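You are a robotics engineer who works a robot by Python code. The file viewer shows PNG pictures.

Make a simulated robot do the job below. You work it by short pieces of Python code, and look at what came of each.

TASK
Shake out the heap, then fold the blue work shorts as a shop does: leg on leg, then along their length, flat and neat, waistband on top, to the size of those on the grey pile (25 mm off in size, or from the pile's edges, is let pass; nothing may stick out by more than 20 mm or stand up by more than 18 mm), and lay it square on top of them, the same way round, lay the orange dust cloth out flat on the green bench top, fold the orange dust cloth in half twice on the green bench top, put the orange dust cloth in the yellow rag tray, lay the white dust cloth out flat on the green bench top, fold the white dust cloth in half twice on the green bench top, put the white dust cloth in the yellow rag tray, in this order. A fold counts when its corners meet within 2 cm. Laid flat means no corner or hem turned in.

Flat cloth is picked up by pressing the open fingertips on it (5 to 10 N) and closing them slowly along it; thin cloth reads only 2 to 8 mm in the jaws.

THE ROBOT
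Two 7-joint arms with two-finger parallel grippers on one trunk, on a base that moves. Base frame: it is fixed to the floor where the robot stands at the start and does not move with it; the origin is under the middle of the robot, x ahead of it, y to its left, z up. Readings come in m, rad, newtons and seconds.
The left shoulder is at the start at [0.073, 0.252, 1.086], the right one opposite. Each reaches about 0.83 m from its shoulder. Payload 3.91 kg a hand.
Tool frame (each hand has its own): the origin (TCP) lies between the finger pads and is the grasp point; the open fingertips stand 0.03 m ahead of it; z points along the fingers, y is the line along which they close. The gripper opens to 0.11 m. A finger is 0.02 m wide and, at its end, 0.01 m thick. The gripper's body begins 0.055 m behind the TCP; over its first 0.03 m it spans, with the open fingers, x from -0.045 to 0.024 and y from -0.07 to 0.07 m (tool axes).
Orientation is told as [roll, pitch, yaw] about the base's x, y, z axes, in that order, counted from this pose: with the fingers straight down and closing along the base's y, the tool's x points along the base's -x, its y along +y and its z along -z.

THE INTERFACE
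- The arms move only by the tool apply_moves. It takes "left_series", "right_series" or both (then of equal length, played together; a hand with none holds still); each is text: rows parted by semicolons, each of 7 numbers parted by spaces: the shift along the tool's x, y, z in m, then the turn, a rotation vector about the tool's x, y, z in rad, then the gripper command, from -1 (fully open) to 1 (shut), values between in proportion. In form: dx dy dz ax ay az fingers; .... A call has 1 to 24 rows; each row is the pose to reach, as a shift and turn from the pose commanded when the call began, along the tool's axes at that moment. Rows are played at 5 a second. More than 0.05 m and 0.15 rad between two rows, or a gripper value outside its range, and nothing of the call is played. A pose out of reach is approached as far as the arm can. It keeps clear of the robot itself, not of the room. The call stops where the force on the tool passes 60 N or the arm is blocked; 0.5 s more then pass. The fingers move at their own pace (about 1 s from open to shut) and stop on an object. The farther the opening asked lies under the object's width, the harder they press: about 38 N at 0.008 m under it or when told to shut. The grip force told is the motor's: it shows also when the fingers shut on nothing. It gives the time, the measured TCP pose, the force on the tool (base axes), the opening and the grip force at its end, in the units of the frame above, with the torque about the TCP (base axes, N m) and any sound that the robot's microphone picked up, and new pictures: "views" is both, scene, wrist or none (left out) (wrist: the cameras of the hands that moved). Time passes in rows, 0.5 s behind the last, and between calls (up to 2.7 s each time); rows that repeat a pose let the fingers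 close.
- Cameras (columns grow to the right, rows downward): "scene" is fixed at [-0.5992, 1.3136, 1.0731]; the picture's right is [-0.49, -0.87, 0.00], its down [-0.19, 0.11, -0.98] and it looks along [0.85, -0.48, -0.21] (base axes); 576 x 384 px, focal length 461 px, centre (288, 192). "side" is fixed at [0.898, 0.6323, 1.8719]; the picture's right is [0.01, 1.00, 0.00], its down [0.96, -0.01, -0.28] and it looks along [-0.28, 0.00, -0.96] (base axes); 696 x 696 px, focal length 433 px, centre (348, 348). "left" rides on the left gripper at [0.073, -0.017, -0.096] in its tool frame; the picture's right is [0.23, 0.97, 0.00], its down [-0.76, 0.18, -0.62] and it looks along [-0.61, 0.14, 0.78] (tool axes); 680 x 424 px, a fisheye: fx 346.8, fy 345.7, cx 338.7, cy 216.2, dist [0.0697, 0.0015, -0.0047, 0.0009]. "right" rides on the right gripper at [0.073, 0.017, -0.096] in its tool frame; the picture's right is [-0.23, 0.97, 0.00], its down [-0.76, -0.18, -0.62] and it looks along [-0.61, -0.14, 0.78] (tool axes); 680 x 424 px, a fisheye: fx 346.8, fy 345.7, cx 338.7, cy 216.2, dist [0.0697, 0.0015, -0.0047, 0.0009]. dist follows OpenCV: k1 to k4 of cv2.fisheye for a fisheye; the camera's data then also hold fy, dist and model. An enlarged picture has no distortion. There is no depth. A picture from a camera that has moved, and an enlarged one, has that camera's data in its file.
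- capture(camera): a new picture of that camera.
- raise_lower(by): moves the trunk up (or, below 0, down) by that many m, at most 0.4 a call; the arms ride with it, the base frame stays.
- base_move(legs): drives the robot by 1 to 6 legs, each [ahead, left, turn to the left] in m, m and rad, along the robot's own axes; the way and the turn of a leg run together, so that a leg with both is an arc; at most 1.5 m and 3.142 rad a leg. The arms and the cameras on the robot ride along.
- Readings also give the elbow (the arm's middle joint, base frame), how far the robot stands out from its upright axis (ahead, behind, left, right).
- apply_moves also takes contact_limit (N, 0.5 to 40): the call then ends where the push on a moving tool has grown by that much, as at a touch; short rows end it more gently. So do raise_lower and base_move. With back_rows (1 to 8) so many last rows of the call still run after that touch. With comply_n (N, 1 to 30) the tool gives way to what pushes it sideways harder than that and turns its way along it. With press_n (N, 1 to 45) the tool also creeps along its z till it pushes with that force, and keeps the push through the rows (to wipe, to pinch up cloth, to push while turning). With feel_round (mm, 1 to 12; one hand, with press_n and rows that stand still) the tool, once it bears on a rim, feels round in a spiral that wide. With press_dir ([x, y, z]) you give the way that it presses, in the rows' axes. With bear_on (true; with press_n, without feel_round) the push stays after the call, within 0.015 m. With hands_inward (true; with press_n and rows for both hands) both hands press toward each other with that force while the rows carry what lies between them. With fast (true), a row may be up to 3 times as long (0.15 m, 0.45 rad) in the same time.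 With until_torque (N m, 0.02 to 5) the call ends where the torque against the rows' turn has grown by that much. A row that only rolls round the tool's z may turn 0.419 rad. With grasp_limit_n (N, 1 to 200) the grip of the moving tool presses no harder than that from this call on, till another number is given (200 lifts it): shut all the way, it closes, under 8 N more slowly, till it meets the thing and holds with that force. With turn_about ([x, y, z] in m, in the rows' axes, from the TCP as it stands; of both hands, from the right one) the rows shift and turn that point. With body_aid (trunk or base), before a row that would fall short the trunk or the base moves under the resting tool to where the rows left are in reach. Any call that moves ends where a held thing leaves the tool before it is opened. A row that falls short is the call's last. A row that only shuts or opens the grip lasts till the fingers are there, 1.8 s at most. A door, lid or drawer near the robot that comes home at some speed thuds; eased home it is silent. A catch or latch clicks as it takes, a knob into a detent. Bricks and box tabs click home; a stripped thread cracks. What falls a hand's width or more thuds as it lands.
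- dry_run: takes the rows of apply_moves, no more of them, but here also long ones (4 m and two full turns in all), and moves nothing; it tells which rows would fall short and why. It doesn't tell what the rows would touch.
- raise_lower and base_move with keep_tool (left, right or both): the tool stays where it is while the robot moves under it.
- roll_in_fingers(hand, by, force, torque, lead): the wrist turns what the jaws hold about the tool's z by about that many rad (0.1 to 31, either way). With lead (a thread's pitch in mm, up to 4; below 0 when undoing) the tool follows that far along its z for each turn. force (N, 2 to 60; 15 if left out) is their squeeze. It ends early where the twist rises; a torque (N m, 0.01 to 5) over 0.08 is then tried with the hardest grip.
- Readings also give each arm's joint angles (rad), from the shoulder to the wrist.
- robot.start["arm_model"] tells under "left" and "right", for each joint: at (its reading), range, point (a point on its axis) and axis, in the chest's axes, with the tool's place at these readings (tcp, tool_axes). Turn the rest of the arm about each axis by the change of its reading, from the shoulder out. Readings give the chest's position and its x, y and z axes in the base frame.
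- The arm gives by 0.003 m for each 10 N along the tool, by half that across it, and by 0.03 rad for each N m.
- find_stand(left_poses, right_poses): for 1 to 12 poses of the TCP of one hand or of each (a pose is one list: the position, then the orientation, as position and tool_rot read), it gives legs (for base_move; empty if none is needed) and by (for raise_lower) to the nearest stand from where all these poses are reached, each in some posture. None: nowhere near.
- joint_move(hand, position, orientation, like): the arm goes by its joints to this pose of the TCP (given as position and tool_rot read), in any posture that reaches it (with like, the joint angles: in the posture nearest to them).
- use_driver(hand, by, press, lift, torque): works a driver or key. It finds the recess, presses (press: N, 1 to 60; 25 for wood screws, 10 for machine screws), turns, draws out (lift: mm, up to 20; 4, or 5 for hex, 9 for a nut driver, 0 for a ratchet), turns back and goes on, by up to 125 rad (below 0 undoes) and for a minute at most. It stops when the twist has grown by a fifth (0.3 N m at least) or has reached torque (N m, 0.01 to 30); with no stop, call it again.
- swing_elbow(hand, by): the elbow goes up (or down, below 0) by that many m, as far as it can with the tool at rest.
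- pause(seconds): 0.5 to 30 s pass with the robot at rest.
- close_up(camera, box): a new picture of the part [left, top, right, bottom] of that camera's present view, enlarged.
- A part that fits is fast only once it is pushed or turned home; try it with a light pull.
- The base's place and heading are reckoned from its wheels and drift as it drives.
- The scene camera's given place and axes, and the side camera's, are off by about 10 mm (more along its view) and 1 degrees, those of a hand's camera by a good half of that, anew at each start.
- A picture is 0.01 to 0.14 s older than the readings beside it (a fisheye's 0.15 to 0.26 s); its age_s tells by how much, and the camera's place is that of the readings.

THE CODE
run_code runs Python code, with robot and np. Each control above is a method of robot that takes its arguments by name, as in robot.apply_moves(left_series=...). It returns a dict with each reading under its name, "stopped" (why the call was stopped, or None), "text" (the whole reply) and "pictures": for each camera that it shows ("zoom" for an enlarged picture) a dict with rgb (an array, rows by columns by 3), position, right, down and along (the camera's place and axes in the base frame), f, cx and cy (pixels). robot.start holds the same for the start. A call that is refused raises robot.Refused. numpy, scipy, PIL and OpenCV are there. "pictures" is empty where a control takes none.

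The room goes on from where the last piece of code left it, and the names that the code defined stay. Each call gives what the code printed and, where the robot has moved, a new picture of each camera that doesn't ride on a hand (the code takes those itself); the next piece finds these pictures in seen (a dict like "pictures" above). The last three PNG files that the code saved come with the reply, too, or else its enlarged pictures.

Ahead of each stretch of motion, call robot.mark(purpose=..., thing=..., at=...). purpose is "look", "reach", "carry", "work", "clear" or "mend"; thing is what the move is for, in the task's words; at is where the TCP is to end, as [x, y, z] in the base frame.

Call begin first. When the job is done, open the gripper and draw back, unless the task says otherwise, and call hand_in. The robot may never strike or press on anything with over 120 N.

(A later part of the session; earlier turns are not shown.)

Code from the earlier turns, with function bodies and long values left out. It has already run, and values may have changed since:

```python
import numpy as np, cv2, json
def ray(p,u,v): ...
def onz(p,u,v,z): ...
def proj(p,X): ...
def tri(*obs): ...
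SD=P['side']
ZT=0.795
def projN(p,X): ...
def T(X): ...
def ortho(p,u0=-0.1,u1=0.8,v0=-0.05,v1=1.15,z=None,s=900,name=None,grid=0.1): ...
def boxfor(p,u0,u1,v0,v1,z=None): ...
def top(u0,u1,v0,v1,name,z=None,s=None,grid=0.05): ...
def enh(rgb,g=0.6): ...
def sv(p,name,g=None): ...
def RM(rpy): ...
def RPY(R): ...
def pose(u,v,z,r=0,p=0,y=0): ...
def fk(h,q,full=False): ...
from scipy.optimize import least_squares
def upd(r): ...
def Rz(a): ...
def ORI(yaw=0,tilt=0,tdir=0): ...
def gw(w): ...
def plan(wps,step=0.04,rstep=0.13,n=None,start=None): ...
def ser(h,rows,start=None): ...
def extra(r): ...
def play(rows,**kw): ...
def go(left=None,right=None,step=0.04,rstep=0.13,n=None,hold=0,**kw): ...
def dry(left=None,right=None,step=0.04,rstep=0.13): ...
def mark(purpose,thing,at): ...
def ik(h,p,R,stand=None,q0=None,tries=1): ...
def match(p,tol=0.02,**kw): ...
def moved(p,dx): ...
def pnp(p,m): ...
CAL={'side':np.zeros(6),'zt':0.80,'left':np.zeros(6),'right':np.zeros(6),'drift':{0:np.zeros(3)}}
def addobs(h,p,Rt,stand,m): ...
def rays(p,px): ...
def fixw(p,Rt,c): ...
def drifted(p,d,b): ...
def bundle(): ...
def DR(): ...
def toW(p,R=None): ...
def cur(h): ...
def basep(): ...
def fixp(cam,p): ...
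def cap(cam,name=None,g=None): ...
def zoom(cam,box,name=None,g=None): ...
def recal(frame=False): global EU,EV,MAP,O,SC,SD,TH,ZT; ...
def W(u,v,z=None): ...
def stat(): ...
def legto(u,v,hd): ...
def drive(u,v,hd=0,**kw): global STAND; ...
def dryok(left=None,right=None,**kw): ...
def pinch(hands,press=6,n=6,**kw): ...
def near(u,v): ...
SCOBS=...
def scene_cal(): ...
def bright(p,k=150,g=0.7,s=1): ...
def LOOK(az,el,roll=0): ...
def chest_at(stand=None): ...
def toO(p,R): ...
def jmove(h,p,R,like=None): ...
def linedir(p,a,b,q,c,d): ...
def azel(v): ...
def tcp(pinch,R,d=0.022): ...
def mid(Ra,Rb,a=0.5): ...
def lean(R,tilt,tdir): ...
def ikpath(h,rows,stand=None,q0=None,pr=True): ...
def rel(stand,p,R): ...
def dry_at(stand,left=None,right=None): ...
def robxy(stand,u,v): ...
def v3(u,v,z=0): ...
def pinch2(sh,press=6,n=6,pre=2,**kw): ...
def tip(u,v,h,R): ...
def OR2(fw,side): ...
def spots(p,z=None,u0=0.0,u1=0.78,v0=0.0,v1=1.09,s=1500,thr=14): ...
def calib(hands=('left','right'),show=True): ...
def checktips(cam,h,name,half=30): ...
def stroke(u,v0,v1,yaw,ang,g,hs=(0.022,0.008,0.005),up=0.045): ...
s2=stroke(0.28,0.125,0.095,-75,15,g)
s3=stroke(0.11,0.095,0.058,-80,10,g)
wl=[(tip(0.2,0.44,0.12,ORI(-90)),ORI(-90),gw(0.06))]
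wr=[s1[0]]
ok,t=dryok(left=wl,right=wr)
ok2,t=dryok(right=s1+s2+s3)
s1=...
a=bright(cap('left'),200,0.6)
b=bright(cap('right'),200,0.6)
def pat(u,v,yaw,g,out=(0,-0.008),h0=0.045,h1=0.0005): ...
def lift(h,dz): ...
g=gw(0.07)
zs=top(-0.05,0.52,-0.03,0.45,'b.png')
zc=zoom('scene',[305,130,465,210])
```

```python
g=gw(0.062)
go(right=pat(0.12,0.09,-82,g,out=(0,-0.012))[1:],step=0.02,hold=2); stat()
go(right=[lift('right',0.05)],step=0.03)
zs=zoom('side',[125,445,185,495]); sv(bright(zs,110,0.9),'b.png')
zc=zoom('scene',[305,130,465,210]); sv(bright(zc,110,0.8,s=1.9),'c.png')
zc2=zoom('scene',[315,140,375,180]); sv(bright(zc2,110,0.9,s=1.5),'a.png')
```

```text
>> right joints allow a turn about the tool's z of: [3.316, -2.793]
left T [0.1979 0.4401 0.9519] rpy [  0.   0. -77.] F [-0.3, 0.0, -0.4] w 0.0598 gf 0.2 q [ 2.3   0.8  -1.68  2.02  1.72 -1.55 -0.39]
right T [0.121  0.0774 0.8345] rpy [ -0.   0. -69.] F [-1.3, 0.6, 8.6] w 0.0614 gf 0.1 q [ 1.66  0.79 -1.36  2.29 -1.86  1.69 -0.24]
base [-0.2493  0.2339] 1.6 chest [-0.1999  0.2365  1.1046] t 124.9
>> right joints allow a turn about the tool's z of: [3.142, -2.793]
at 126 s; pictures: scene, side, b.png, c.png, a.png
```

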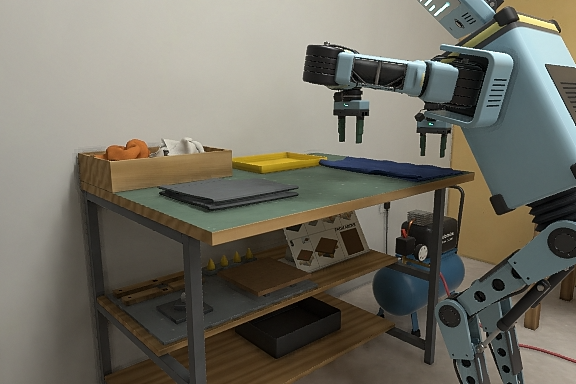

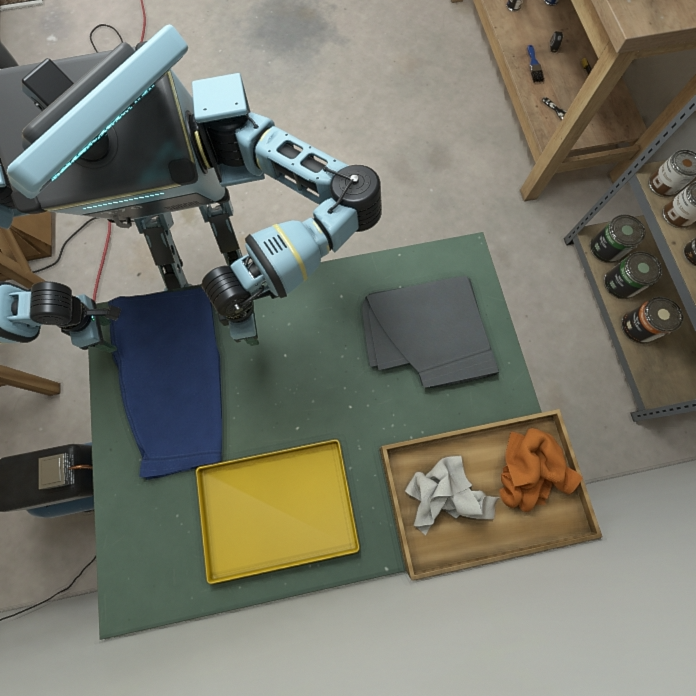

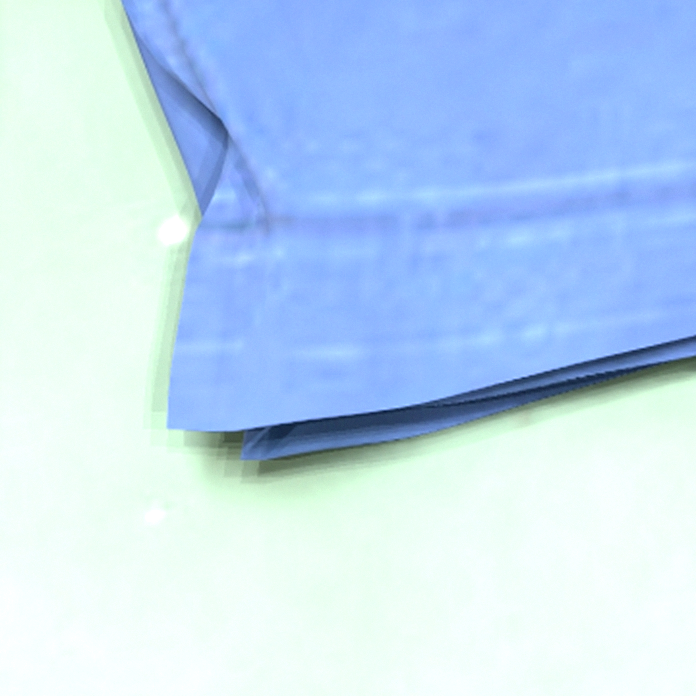

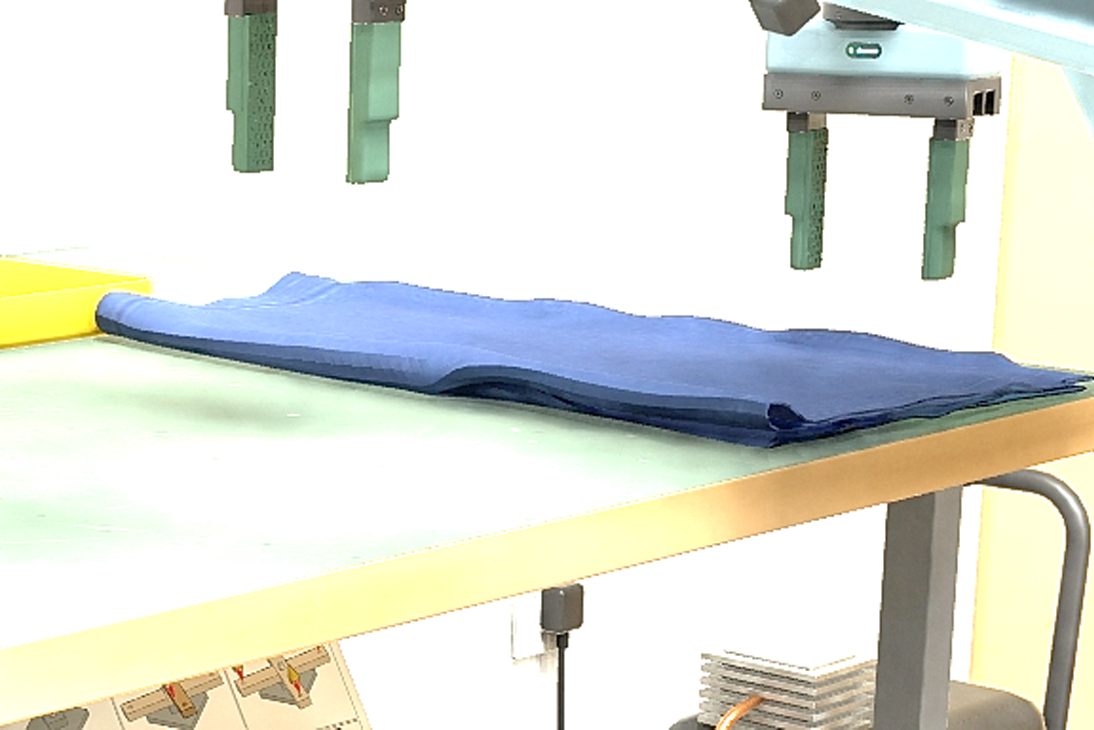

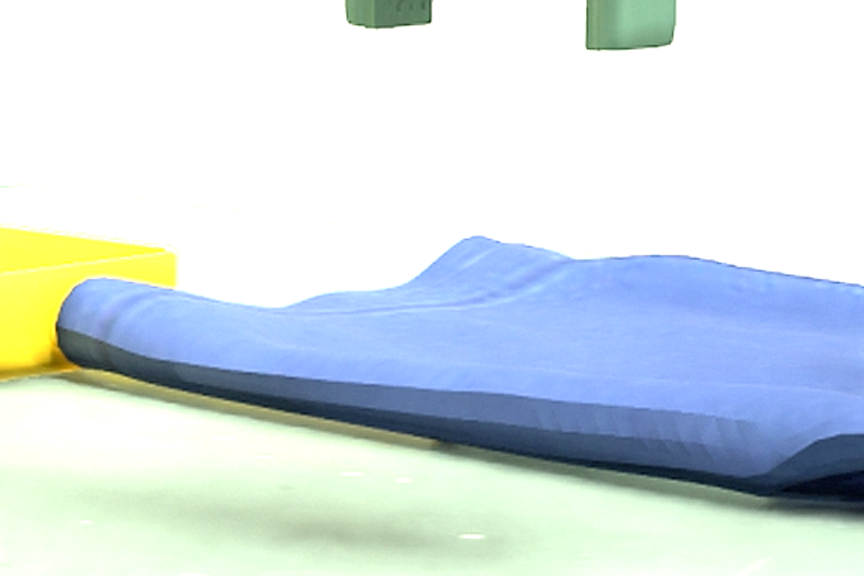

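```python
Rp=ORI(-93); g=gw(0.056)
PL=(0.204,0.301); PR=(0.193,0.099)
wl=[(tip(*PL,0.055,Rp),Rp,g),(tip(*PL,0.008,Rp),Rp,g)]; wr=[(tip(*PR,0.05,Rp),Rp,g),(tip(*PR,0.008,Rp),Rp,g)]
ok,t=dryok(left=wl,right=wr); print(t[:300])
if ok:
    mark('reach','blue work shorts',wl[-1][0])
    go(left=wl,right=wr,step=0.03); stat()
    a=bright(cap('left'),200,0.6);b=bright(cap('right'),200,0.6); sv(np.vstack([a,b]),'a.png')
    zc=zoom('scene',[305,130,465,210]); sv(bright(zc,110,0.8,s=1.9),'c.png')
```

```text
every row is in reach
>> left joints allow a turn about the tool's z of: [2.793, -3.142] | right joints allow a turn about the tool's z of: [3.316, -2.793]
left T [0.2046 0.3012 0.8392] rpy [ -0.   0. -80.] F [-0.7, 0.4, 1.2] w 0.0566 gf 0.0 q [ 2.13  0.38 -1.79  1.83  1.55 -1.36 -0.21]
right T [0.1942 0.0992 0.8399] rpy [ -0.  -0. -80.] F [0.1, 0.2, -0.4] w 0.0566 gf 0.1 q [ 1.74  0.66 -1.34  2.01 -1.82  1.7  -0.19]
base [-0.2493  0.2339] 1.6 chest [-0.1982  0.2372  1.1025] t 127.8
at 128 s; pictures: scene, side, a.png, c.png
```

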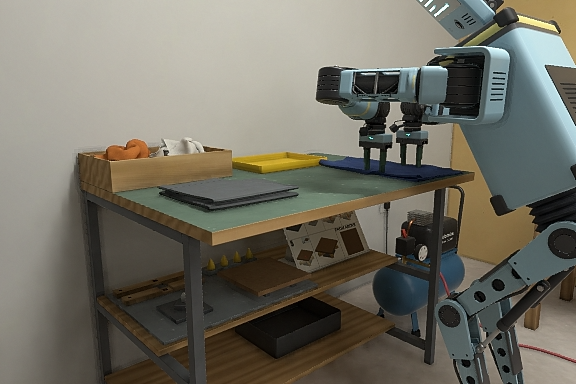

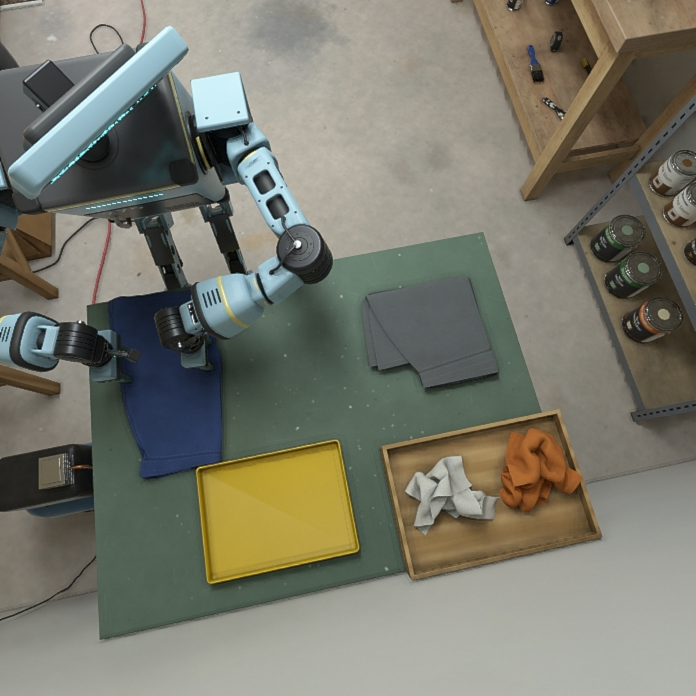

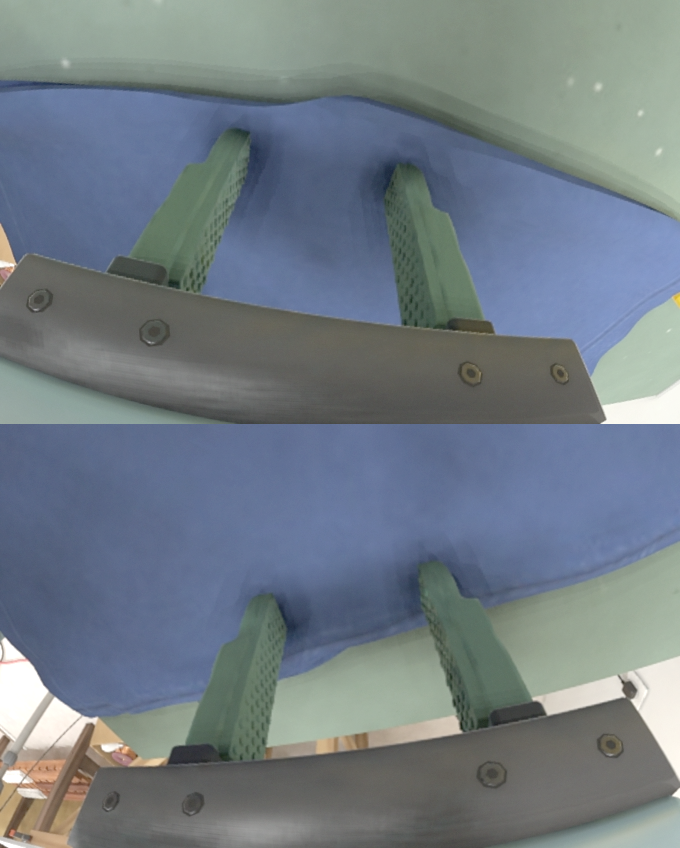

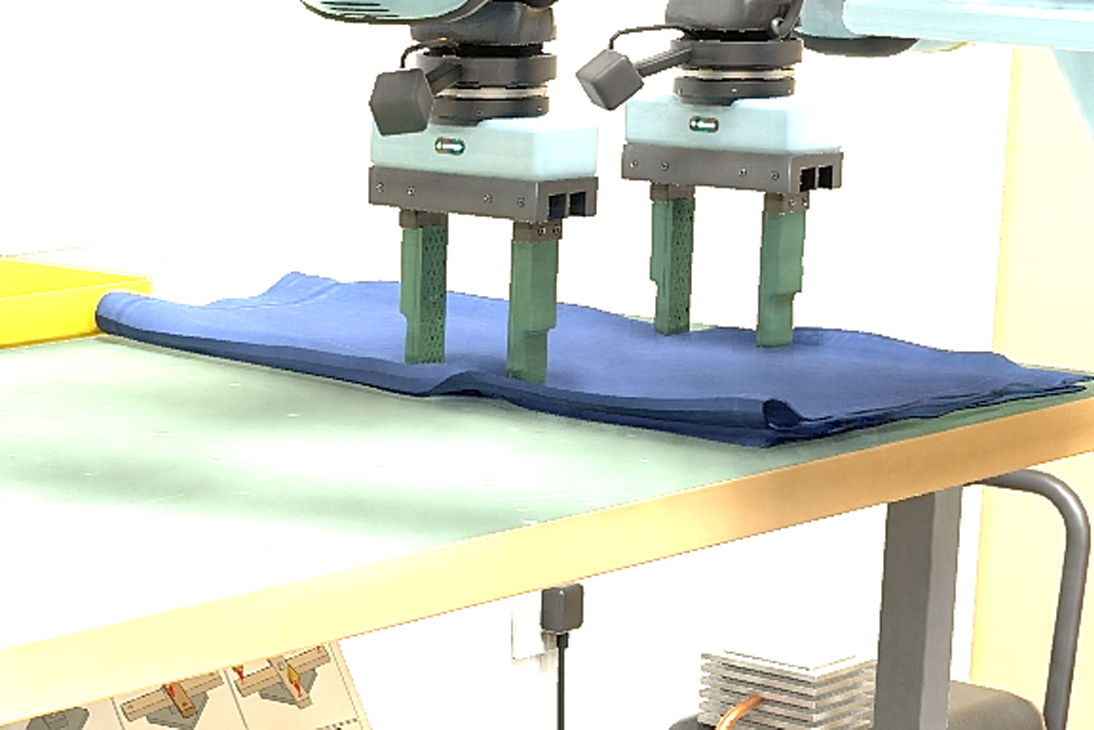

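```python
mark('work','blue work shorts',W(0.204,0.301,1.17))
pinch2({'left':v3(0,0),'right':v3(0,0)},press=7,n=9); stat()
go(left=[lift('left',0.05)],right=[lift('right',0.05)],step=0.015); stat()
a=bright(cap('left'),200,0.6);b=bright(cap('right'),200,0.6); sv(np.vstack([a,b]),'a.png')
zc=zoom('scene',[325,130,445,200]); sv(bright(zc,110,0.8,s=1.9),'c.png')
top(-0.05,0.52,-0.03,0.45,'b.png');
```

```text
>> left joints allow a turn about the tool's z of: [2.793, -3.142] | right joints allow a turn about the tool's z of: [3.316, -2.793]
left T [0.205  0.3025 0.8359] rpy [  0.  -0. -80.] F [-0.4, 0.7, 7.2] w 0.0083 gf 12.6 q [ 2.12  0.39 -1.79  1.83  1.53 -1.36 -0.21]
right T [0.1933 0.101  0.8355] rpy [ -0.  -0. -80.] F [-2.0, -0.9, 7.6] w 0.0113 gf 35.2 q [ 1.73  0.66 -1.34  2.01 -1.83  1.69 -0.19]
base [-0.2493  0.2339] 1.6 chest [-0.1999  0.2357  1.1007] t 136.8
>> left joints allow a turn about the tool's z of: [2.793, -3.142] | right joints allow a turn about the tool's z of: [3.142, -2.793]
left T [0.2035 0.3036 0.8823] rpy [  0.  -0. -80.] F [0.2, -0.7, -1.0] w 0.0071 gf 10.0 q [ 2.19  0.4  -1.74  1.85  1.61 -1.42 -0.21]
right T [0.1955 0.0988 0.8826] rpy [ -0.  -0. -80.] F [0.6, 0.2, -1.2] w 0.0109 gf 33.6 q [ 1.8   0.66 -1.29  2.04 -1.74  1.77 -0.17]
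base [-0.2493  0.2339] 1.6 chest [-0.1975  0.2368  1.1042] t 138.1
at 138 s; pictures: scene, side, a.png, c.png, b.png
```

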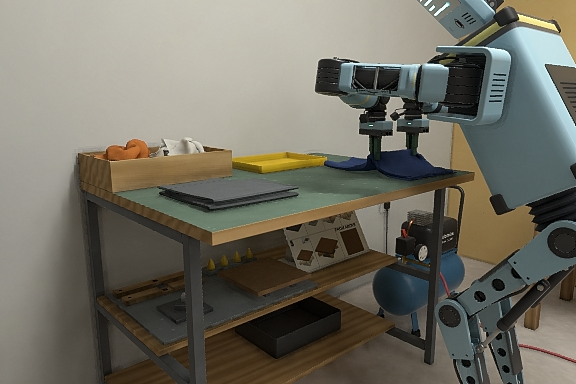

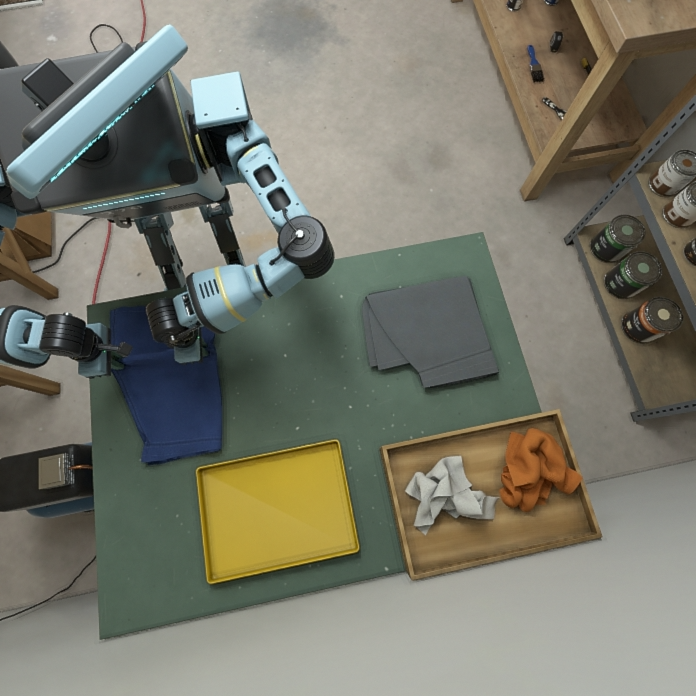

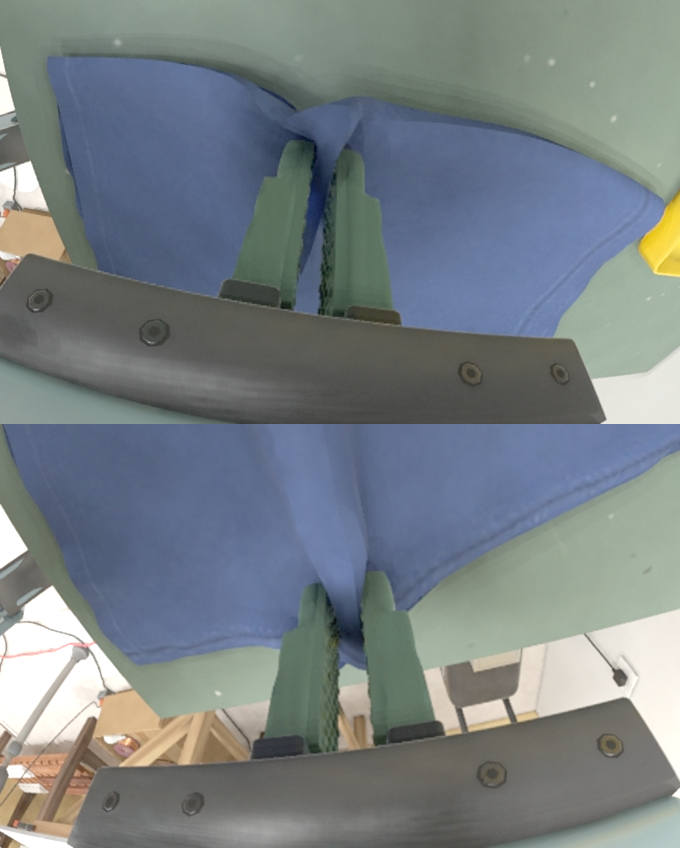

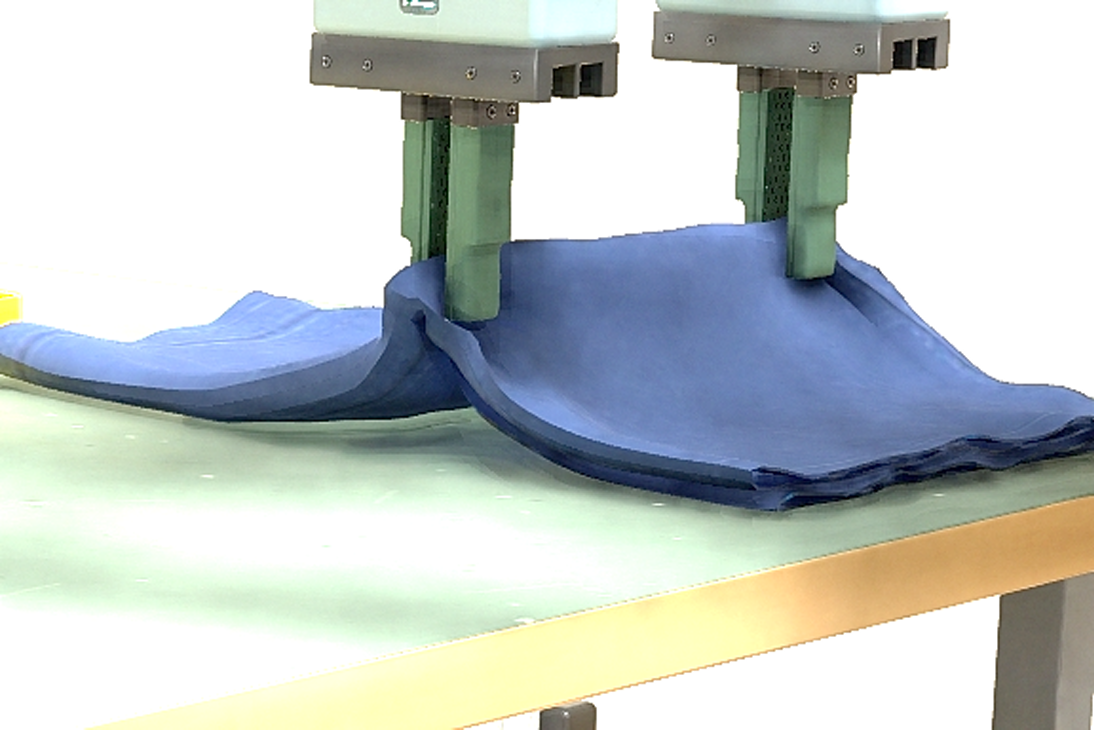

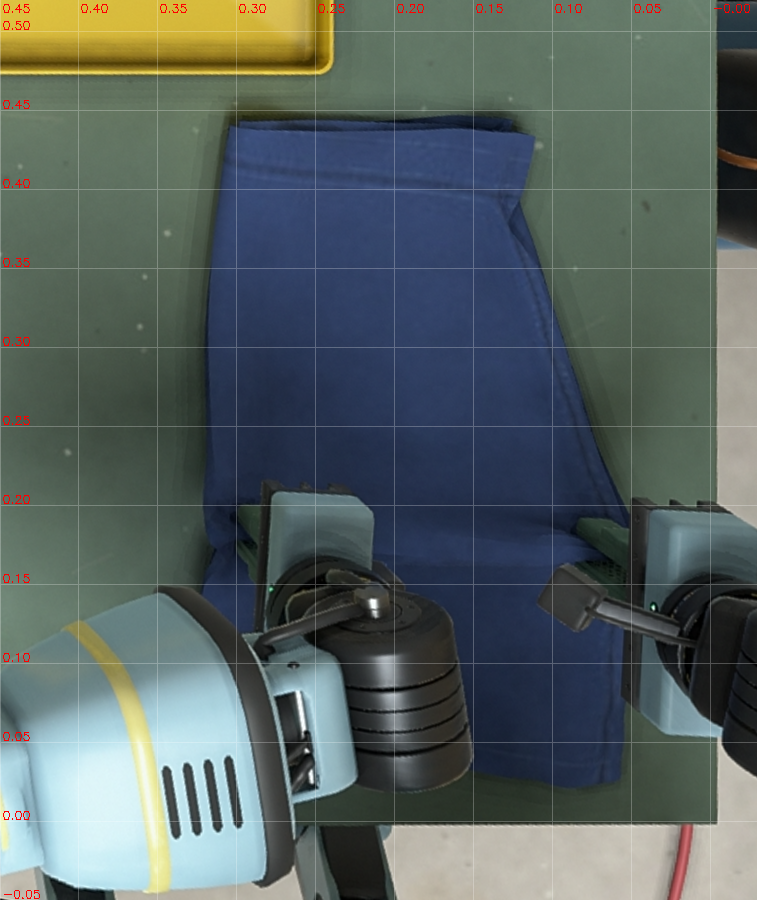

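```python
zs=zoom('side',[350,260,510,400]); sv(bright(zs,170,0.9),'a.png')
zc=zoom('scene',[150,160,306,225]); sv(bright(zc,170,0.9,s=1.9),'b.png'); print(zc['rgb'].shape,zs['rgb'].shape)
```

```text
(384, 576, 3) (696, 696, 3)
at 138 s; pictures: a.png, b.png
```

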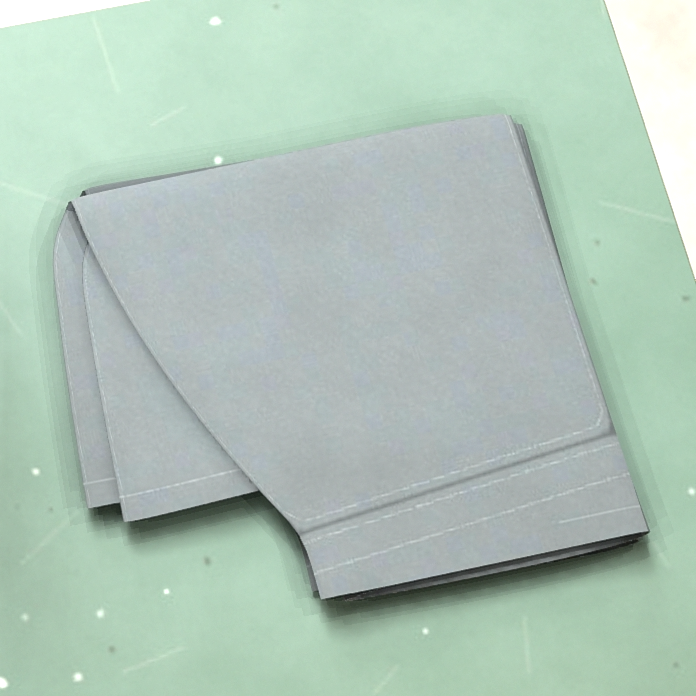

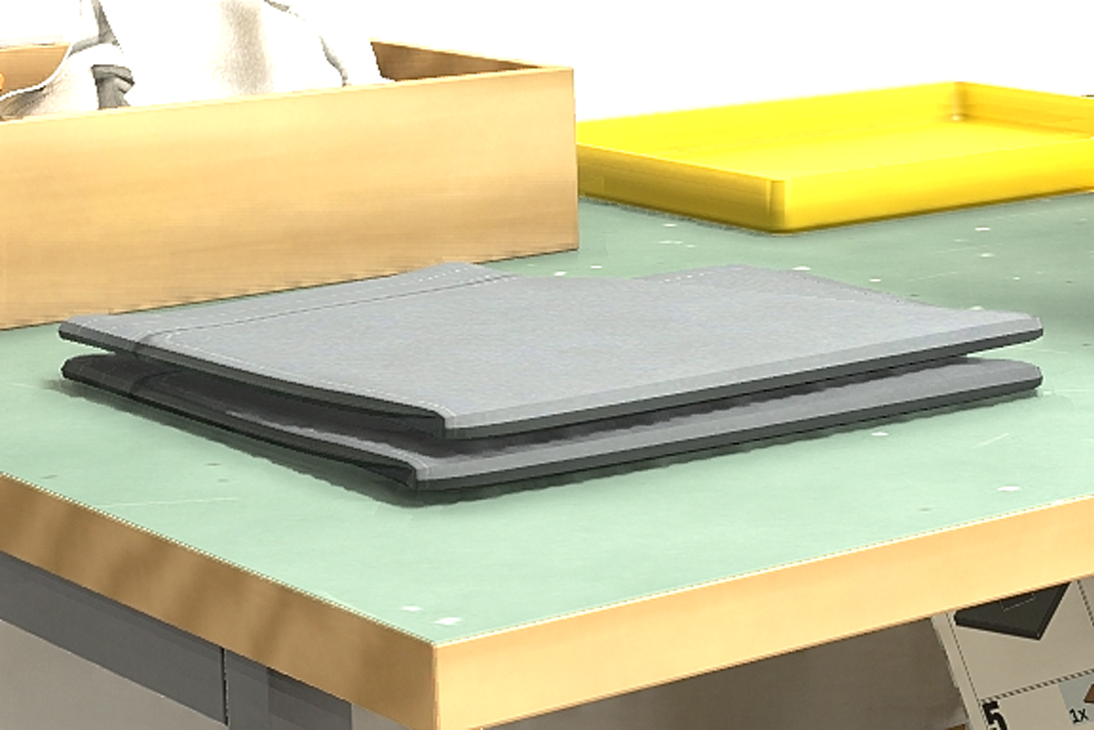

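```python
def scene_cal():
    def f(x):
        r=[x/np.array([.008,.008,.008,.015,.015,.015])]
        for z,uv,sp in SCOBS: r.append((projN(moved(z,x),onz(SD,*sp,ZT))-uv)/z['f']*461/0.4)
        return np.concatenate(r)
    old=CAL['scene'].copy(); s=least_squares(f,np.zeros(6)); CAL['scene']=s.x; print('scene change',s.x-old)
scene_cal(); recal(); zc=zoom('scene',[150,160,306,225])
PILE={}
for nm,a,b in[('waistL',(648,532),(62,324)),('waistR',(321,598),(462,262)),('foldL',(507,114),(444,422)),('foldR',(73,201),(1042,322)),('hemR',(127,521),(735,265))]:
    X,e=tri((zs,*a),(zc,b[0]/1.9,b[1]/1.9)); PILE[nm]=T(X); print(nm,T(X),round(X[2]-ZT,4),np.round(e,4))
print('low hemR',T(onz(zs,87,508,ZT+0.012)),'low foldL',T(onz(zs,521,124,ZT+0.012)),'low foldR',T(onz(zs,84,190,ZT+0.012)))
wl=[(tip(0.204,0.303,0.335,Rp),Rp)]; wr=[(tip(0.194,0.099,0.335,Rp),Rp)]
ok,t=dryok(left=wl,right=wr); print(t[:300])
```

```text
scene change [-0.0028 -0.0065 -0.0008 -0.0001  0.0004  0.0033]
waistL [0.3942 1.0087 0.8263] 0.0248 [0.001 0.001]
waistR [0.3961 0.819  0.8277] 0.0262 [0.002 0.002]
foldL [0.1291 1.     0.8298] 0.0284 [0.0004 0.0004]
foldR [0.1303 0.7292 0.8276] 0.0261 [0.0015 0.0015]
hemR [0.3303 0.7217 0.8235] 0.022 [0.0021 0.0021]
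low hemR [0.3148 0.7001 0.8135] low foldL [0.1305 1.0125 0.8135] low foldR [0.12   0.7401 0.8135]
every row is in reach
at 138 s; pictures: scene, side, 273_zoom.png
```

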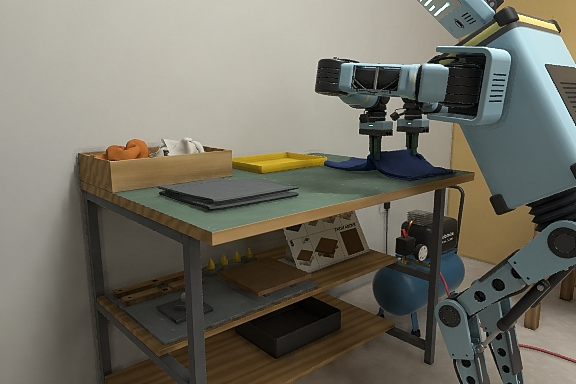

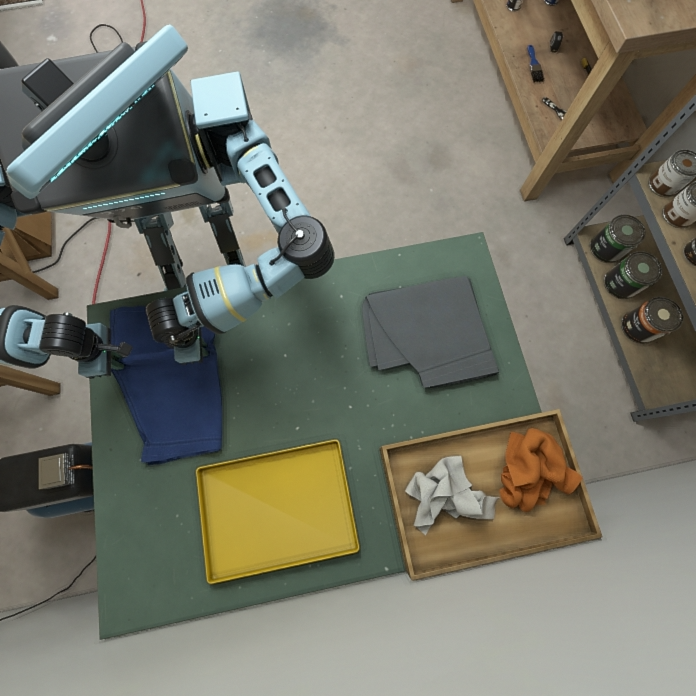

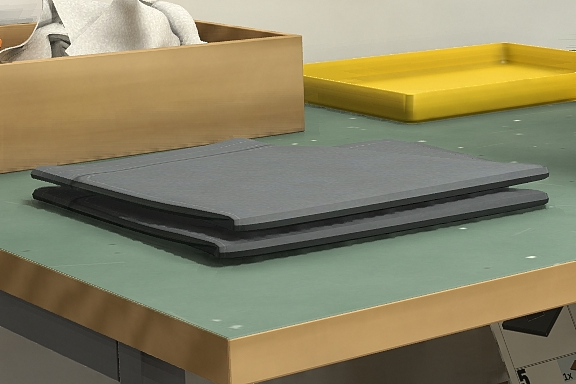

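```python
mark('work','blue work shorts',wl[-1][0])
go(left=wl,right=wr,step=0.025); stat()
a=bright(cap('left'),200,0.6);b=bright(cap('right'),200,0.6); sv(np.vstack([a,b]),'a.png')
zc=zoom('scene',[300,60,480,200]); sv(bright(zc,110,0.8,s=1.7),'c.png')
zs=zoom('side',[40,230,260,420]); sv(bright(zs,110,0.9),'b.png')
```

```text
>> left joints allow a turn about the tool's z of: [2.618, -3.491] | right joints allow a turn about the tool's z of: [3.316, -2.793]
left T [0.2049 0.3024 1.1669] rpy [ -0.   0. -80.] F [0.3, 0.3, -3.0] w 0.0071 gf 9.8 q [ 2.6   0.32 -1.44  1.51  2.05 -1.87 -0.36]
right T [0.1968 0.0987 1.1644] rpy [ -0.   0. -80.] F [0.0, 1.2, -1.3] w 0.0109 gf 33.5 q [ 2.62  0.58 -1.46  1.7  -1.06  1.89 -0.26]
base [-0.2493  0.2339] 1.6 chest [-0.1983  0.2354  1.1056] t 141.2
at 144 s; pictures: scene, side, a.png, c.png, b.png
```

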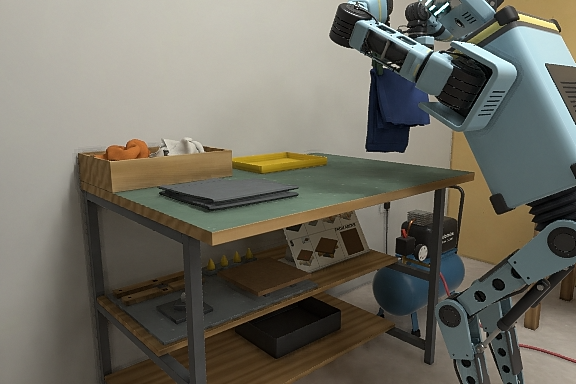

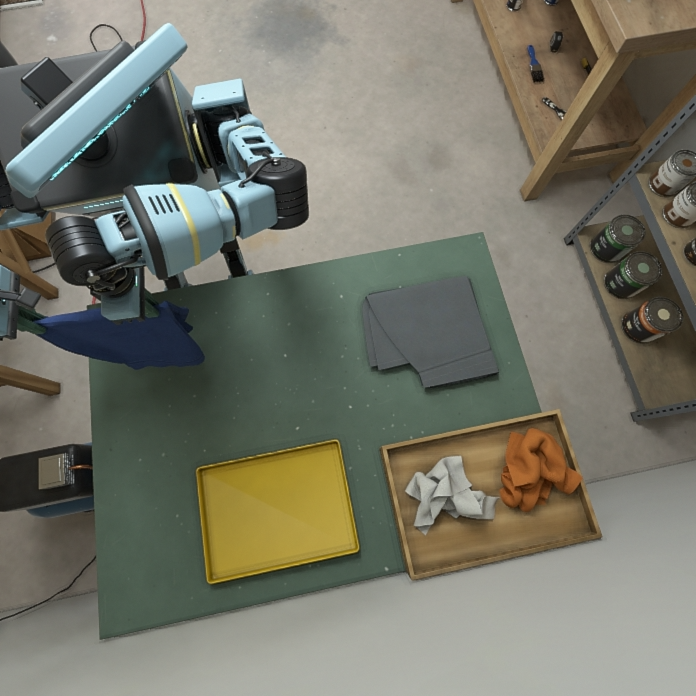

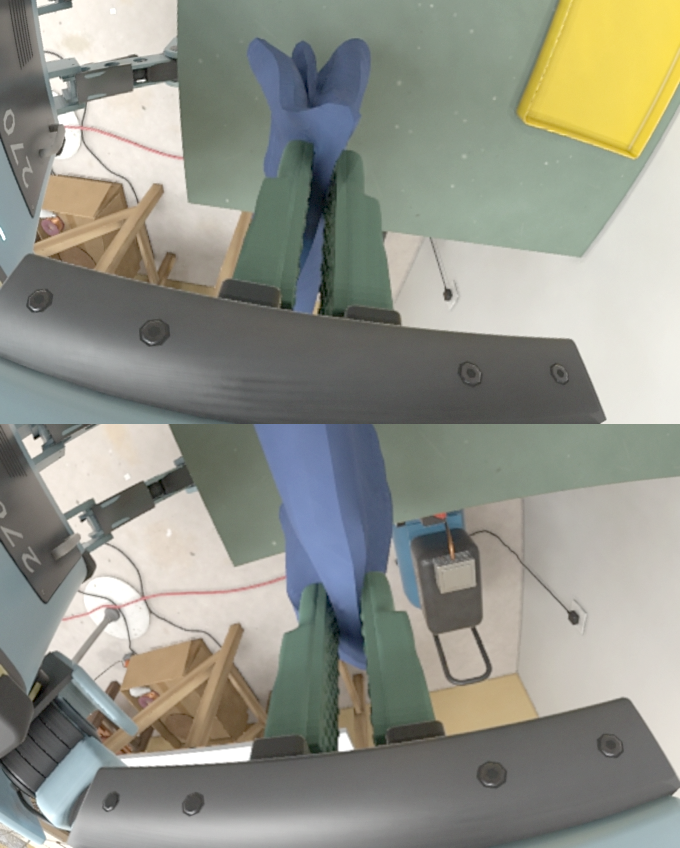

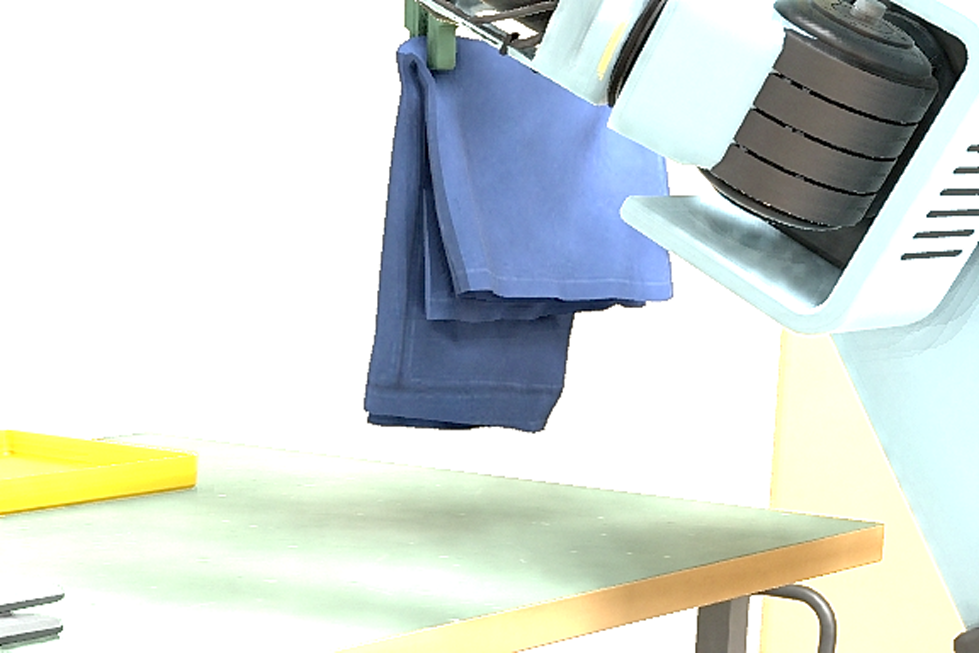

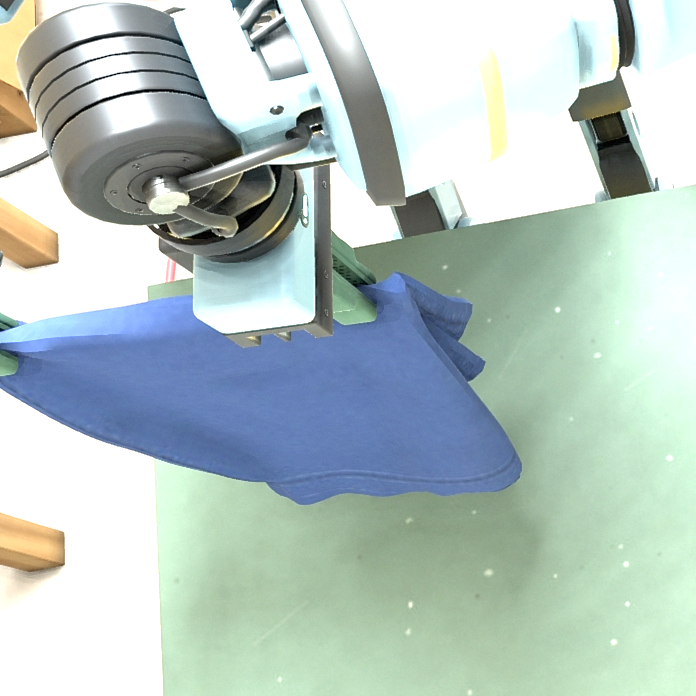

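```python
S4=(-0.31,0.90,0); HP=0.028
def layp(u,h,ln):
    R=lean(ORI(-90),ln,0); return (tip(u,0.982,HP+h,R),R),(tip(u,0.778,HP+h,R),R)
path=[layp(0.425,0.275,30),layp(0.35,0.185,40),layp(0.25,0.10,48),layp(0.185,0.045,53),layp(0.152,0.022,55)]
print(dry_at(S4,left=[p[0] for p in path],right=[p[1] for p in path]))
mark('carry','blue work shorts',path[-1][0][0])
drive(*S4); calib(); stat()
print(dryok(left=[p[0] for p in path],right=[p[1] for p in path]))
a=bright(cap('left'),200,0.6);b=bright(cap('right'),200,0.6); sv(np.vstack([a,b]),'a.png')
checktips('side','left','b.png',40);checktips('side','right','c.png',40)
```

```text
every row is in reach
left spots 28 matched 7 shift [0.0163 0.0125] 0.0
right spots 30 matched 15 shift [0.0161 0.0111] 0.0
drift [ 0.0139  0.0164 -0.0278] zt 0.8013
left T [0.1533 0.9553 1.1655] rpy [ -0.   0. -82.] F [0.5, -1.3, -1.0] w 0.0071 gf 9.7 q [ 2.6   0.32 -1.44  1.51  2.05 -1.87 -0.36]
right T [0.1351 0.7534 1.1637] rpy [ -0.   0. -82.] F [-1.1, 1.0, -0.9] w 0.0109 gf 33.7 q [ 2.62  0.58 -1.46  1.7  -1.06  1.88 -0.26]
base [-0.3086  0.9051] -0.7 chest [-0.2536  0.9048  1.105 ] t 153.3
(True, 'every row is in reach')
at 155 s; pictures: scene, side, a.png, b.png, c.png
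```

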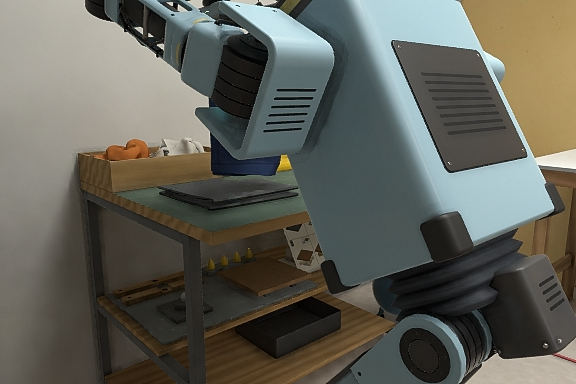

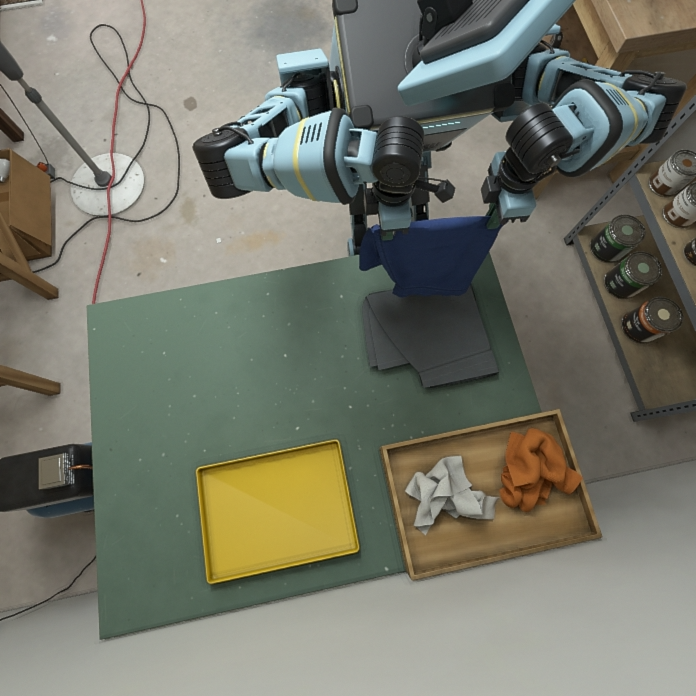

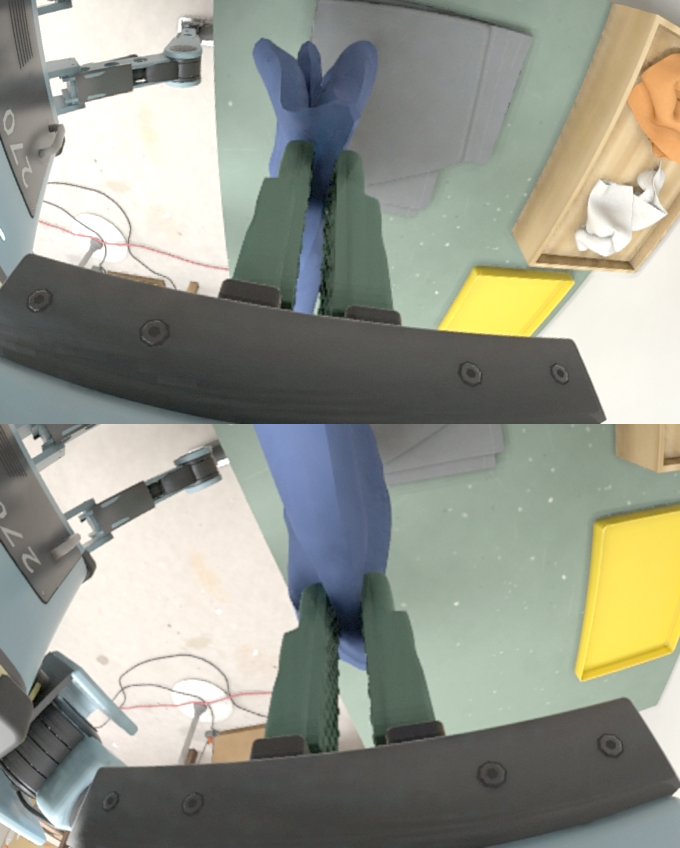

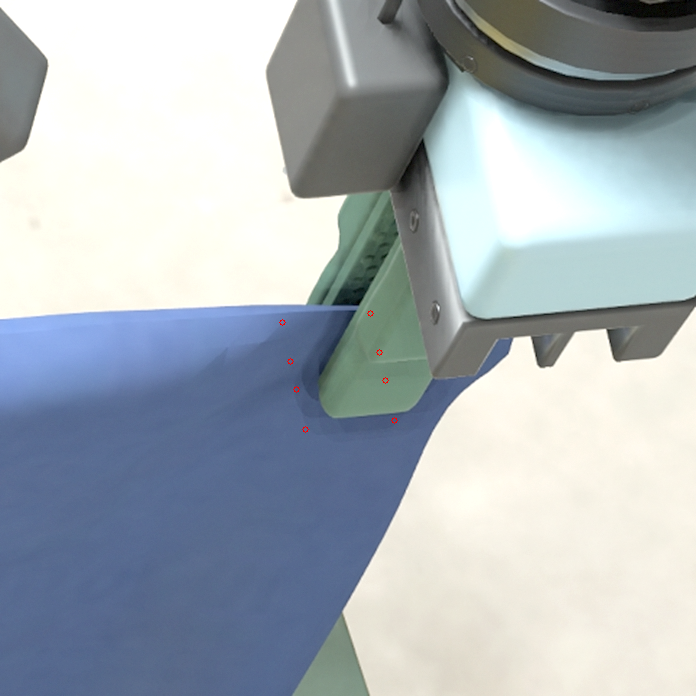

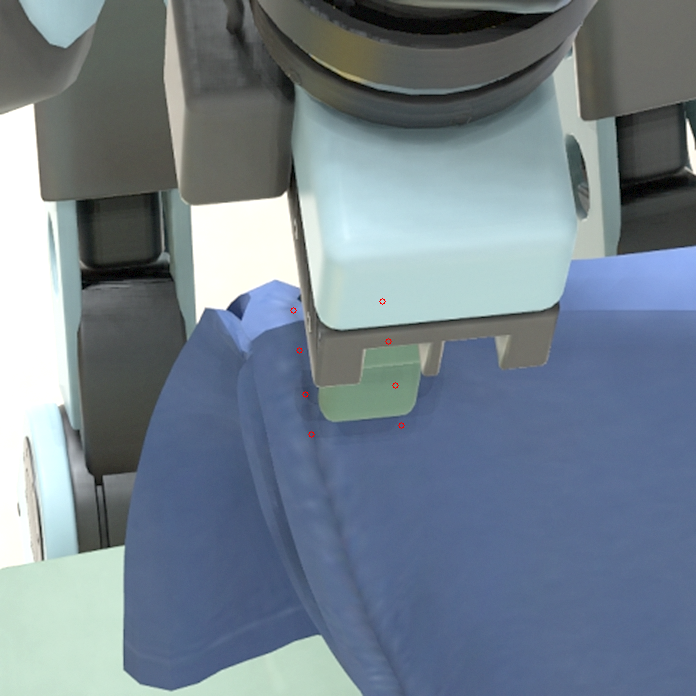

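```python
path=[layp(0.42,0.275,30),layp(0.35,0.185,40),layp(0.25,0.10,48),layp(0.185,0.045,53),layp(0.152,0.022,55)]
go(left=[path[0][0]],right=[path[0][1]],step=0.025); stat()
a=bright(cap('left'),200,0.6);b=bright(cap('right'),200,0.6); sv(np.vstack([a,b]),'a.png')
zc=zoom('scene',[120,70,320,230]); sv(bright(zc,130,0.8,s=1.7),'c.png')
```

```text
>> left joints allow a turn about the tool's z of: [2.094, -3.84] | right joints allow a turn about the tool's z of: [3.84, -2.094]
left T [0.4047 0.983  1.1311] rpy [ 30.  -0. -77.] F [0.7, -1.7, -1.6] w 0.007 gf 8.7 q [ 2.47  0.14 -1.61  0.88  1.49 -1.43 -0.82]
right T [0.4065 0.7782 1.1312] rpy [ 30.  -0. -77.] F [0.6, 0.1, -0.8] w 0.0066 gf 32.2 q [ 2.45  0.22 -1.58  0.92 -1.67  1.44 -0.87]
base [-0.3084  0.9052] -0.7 chest [-0.2532  0.9047  1.1045] t 157.7
at 160 s; pictures: scene, side, a.png, c.png
```

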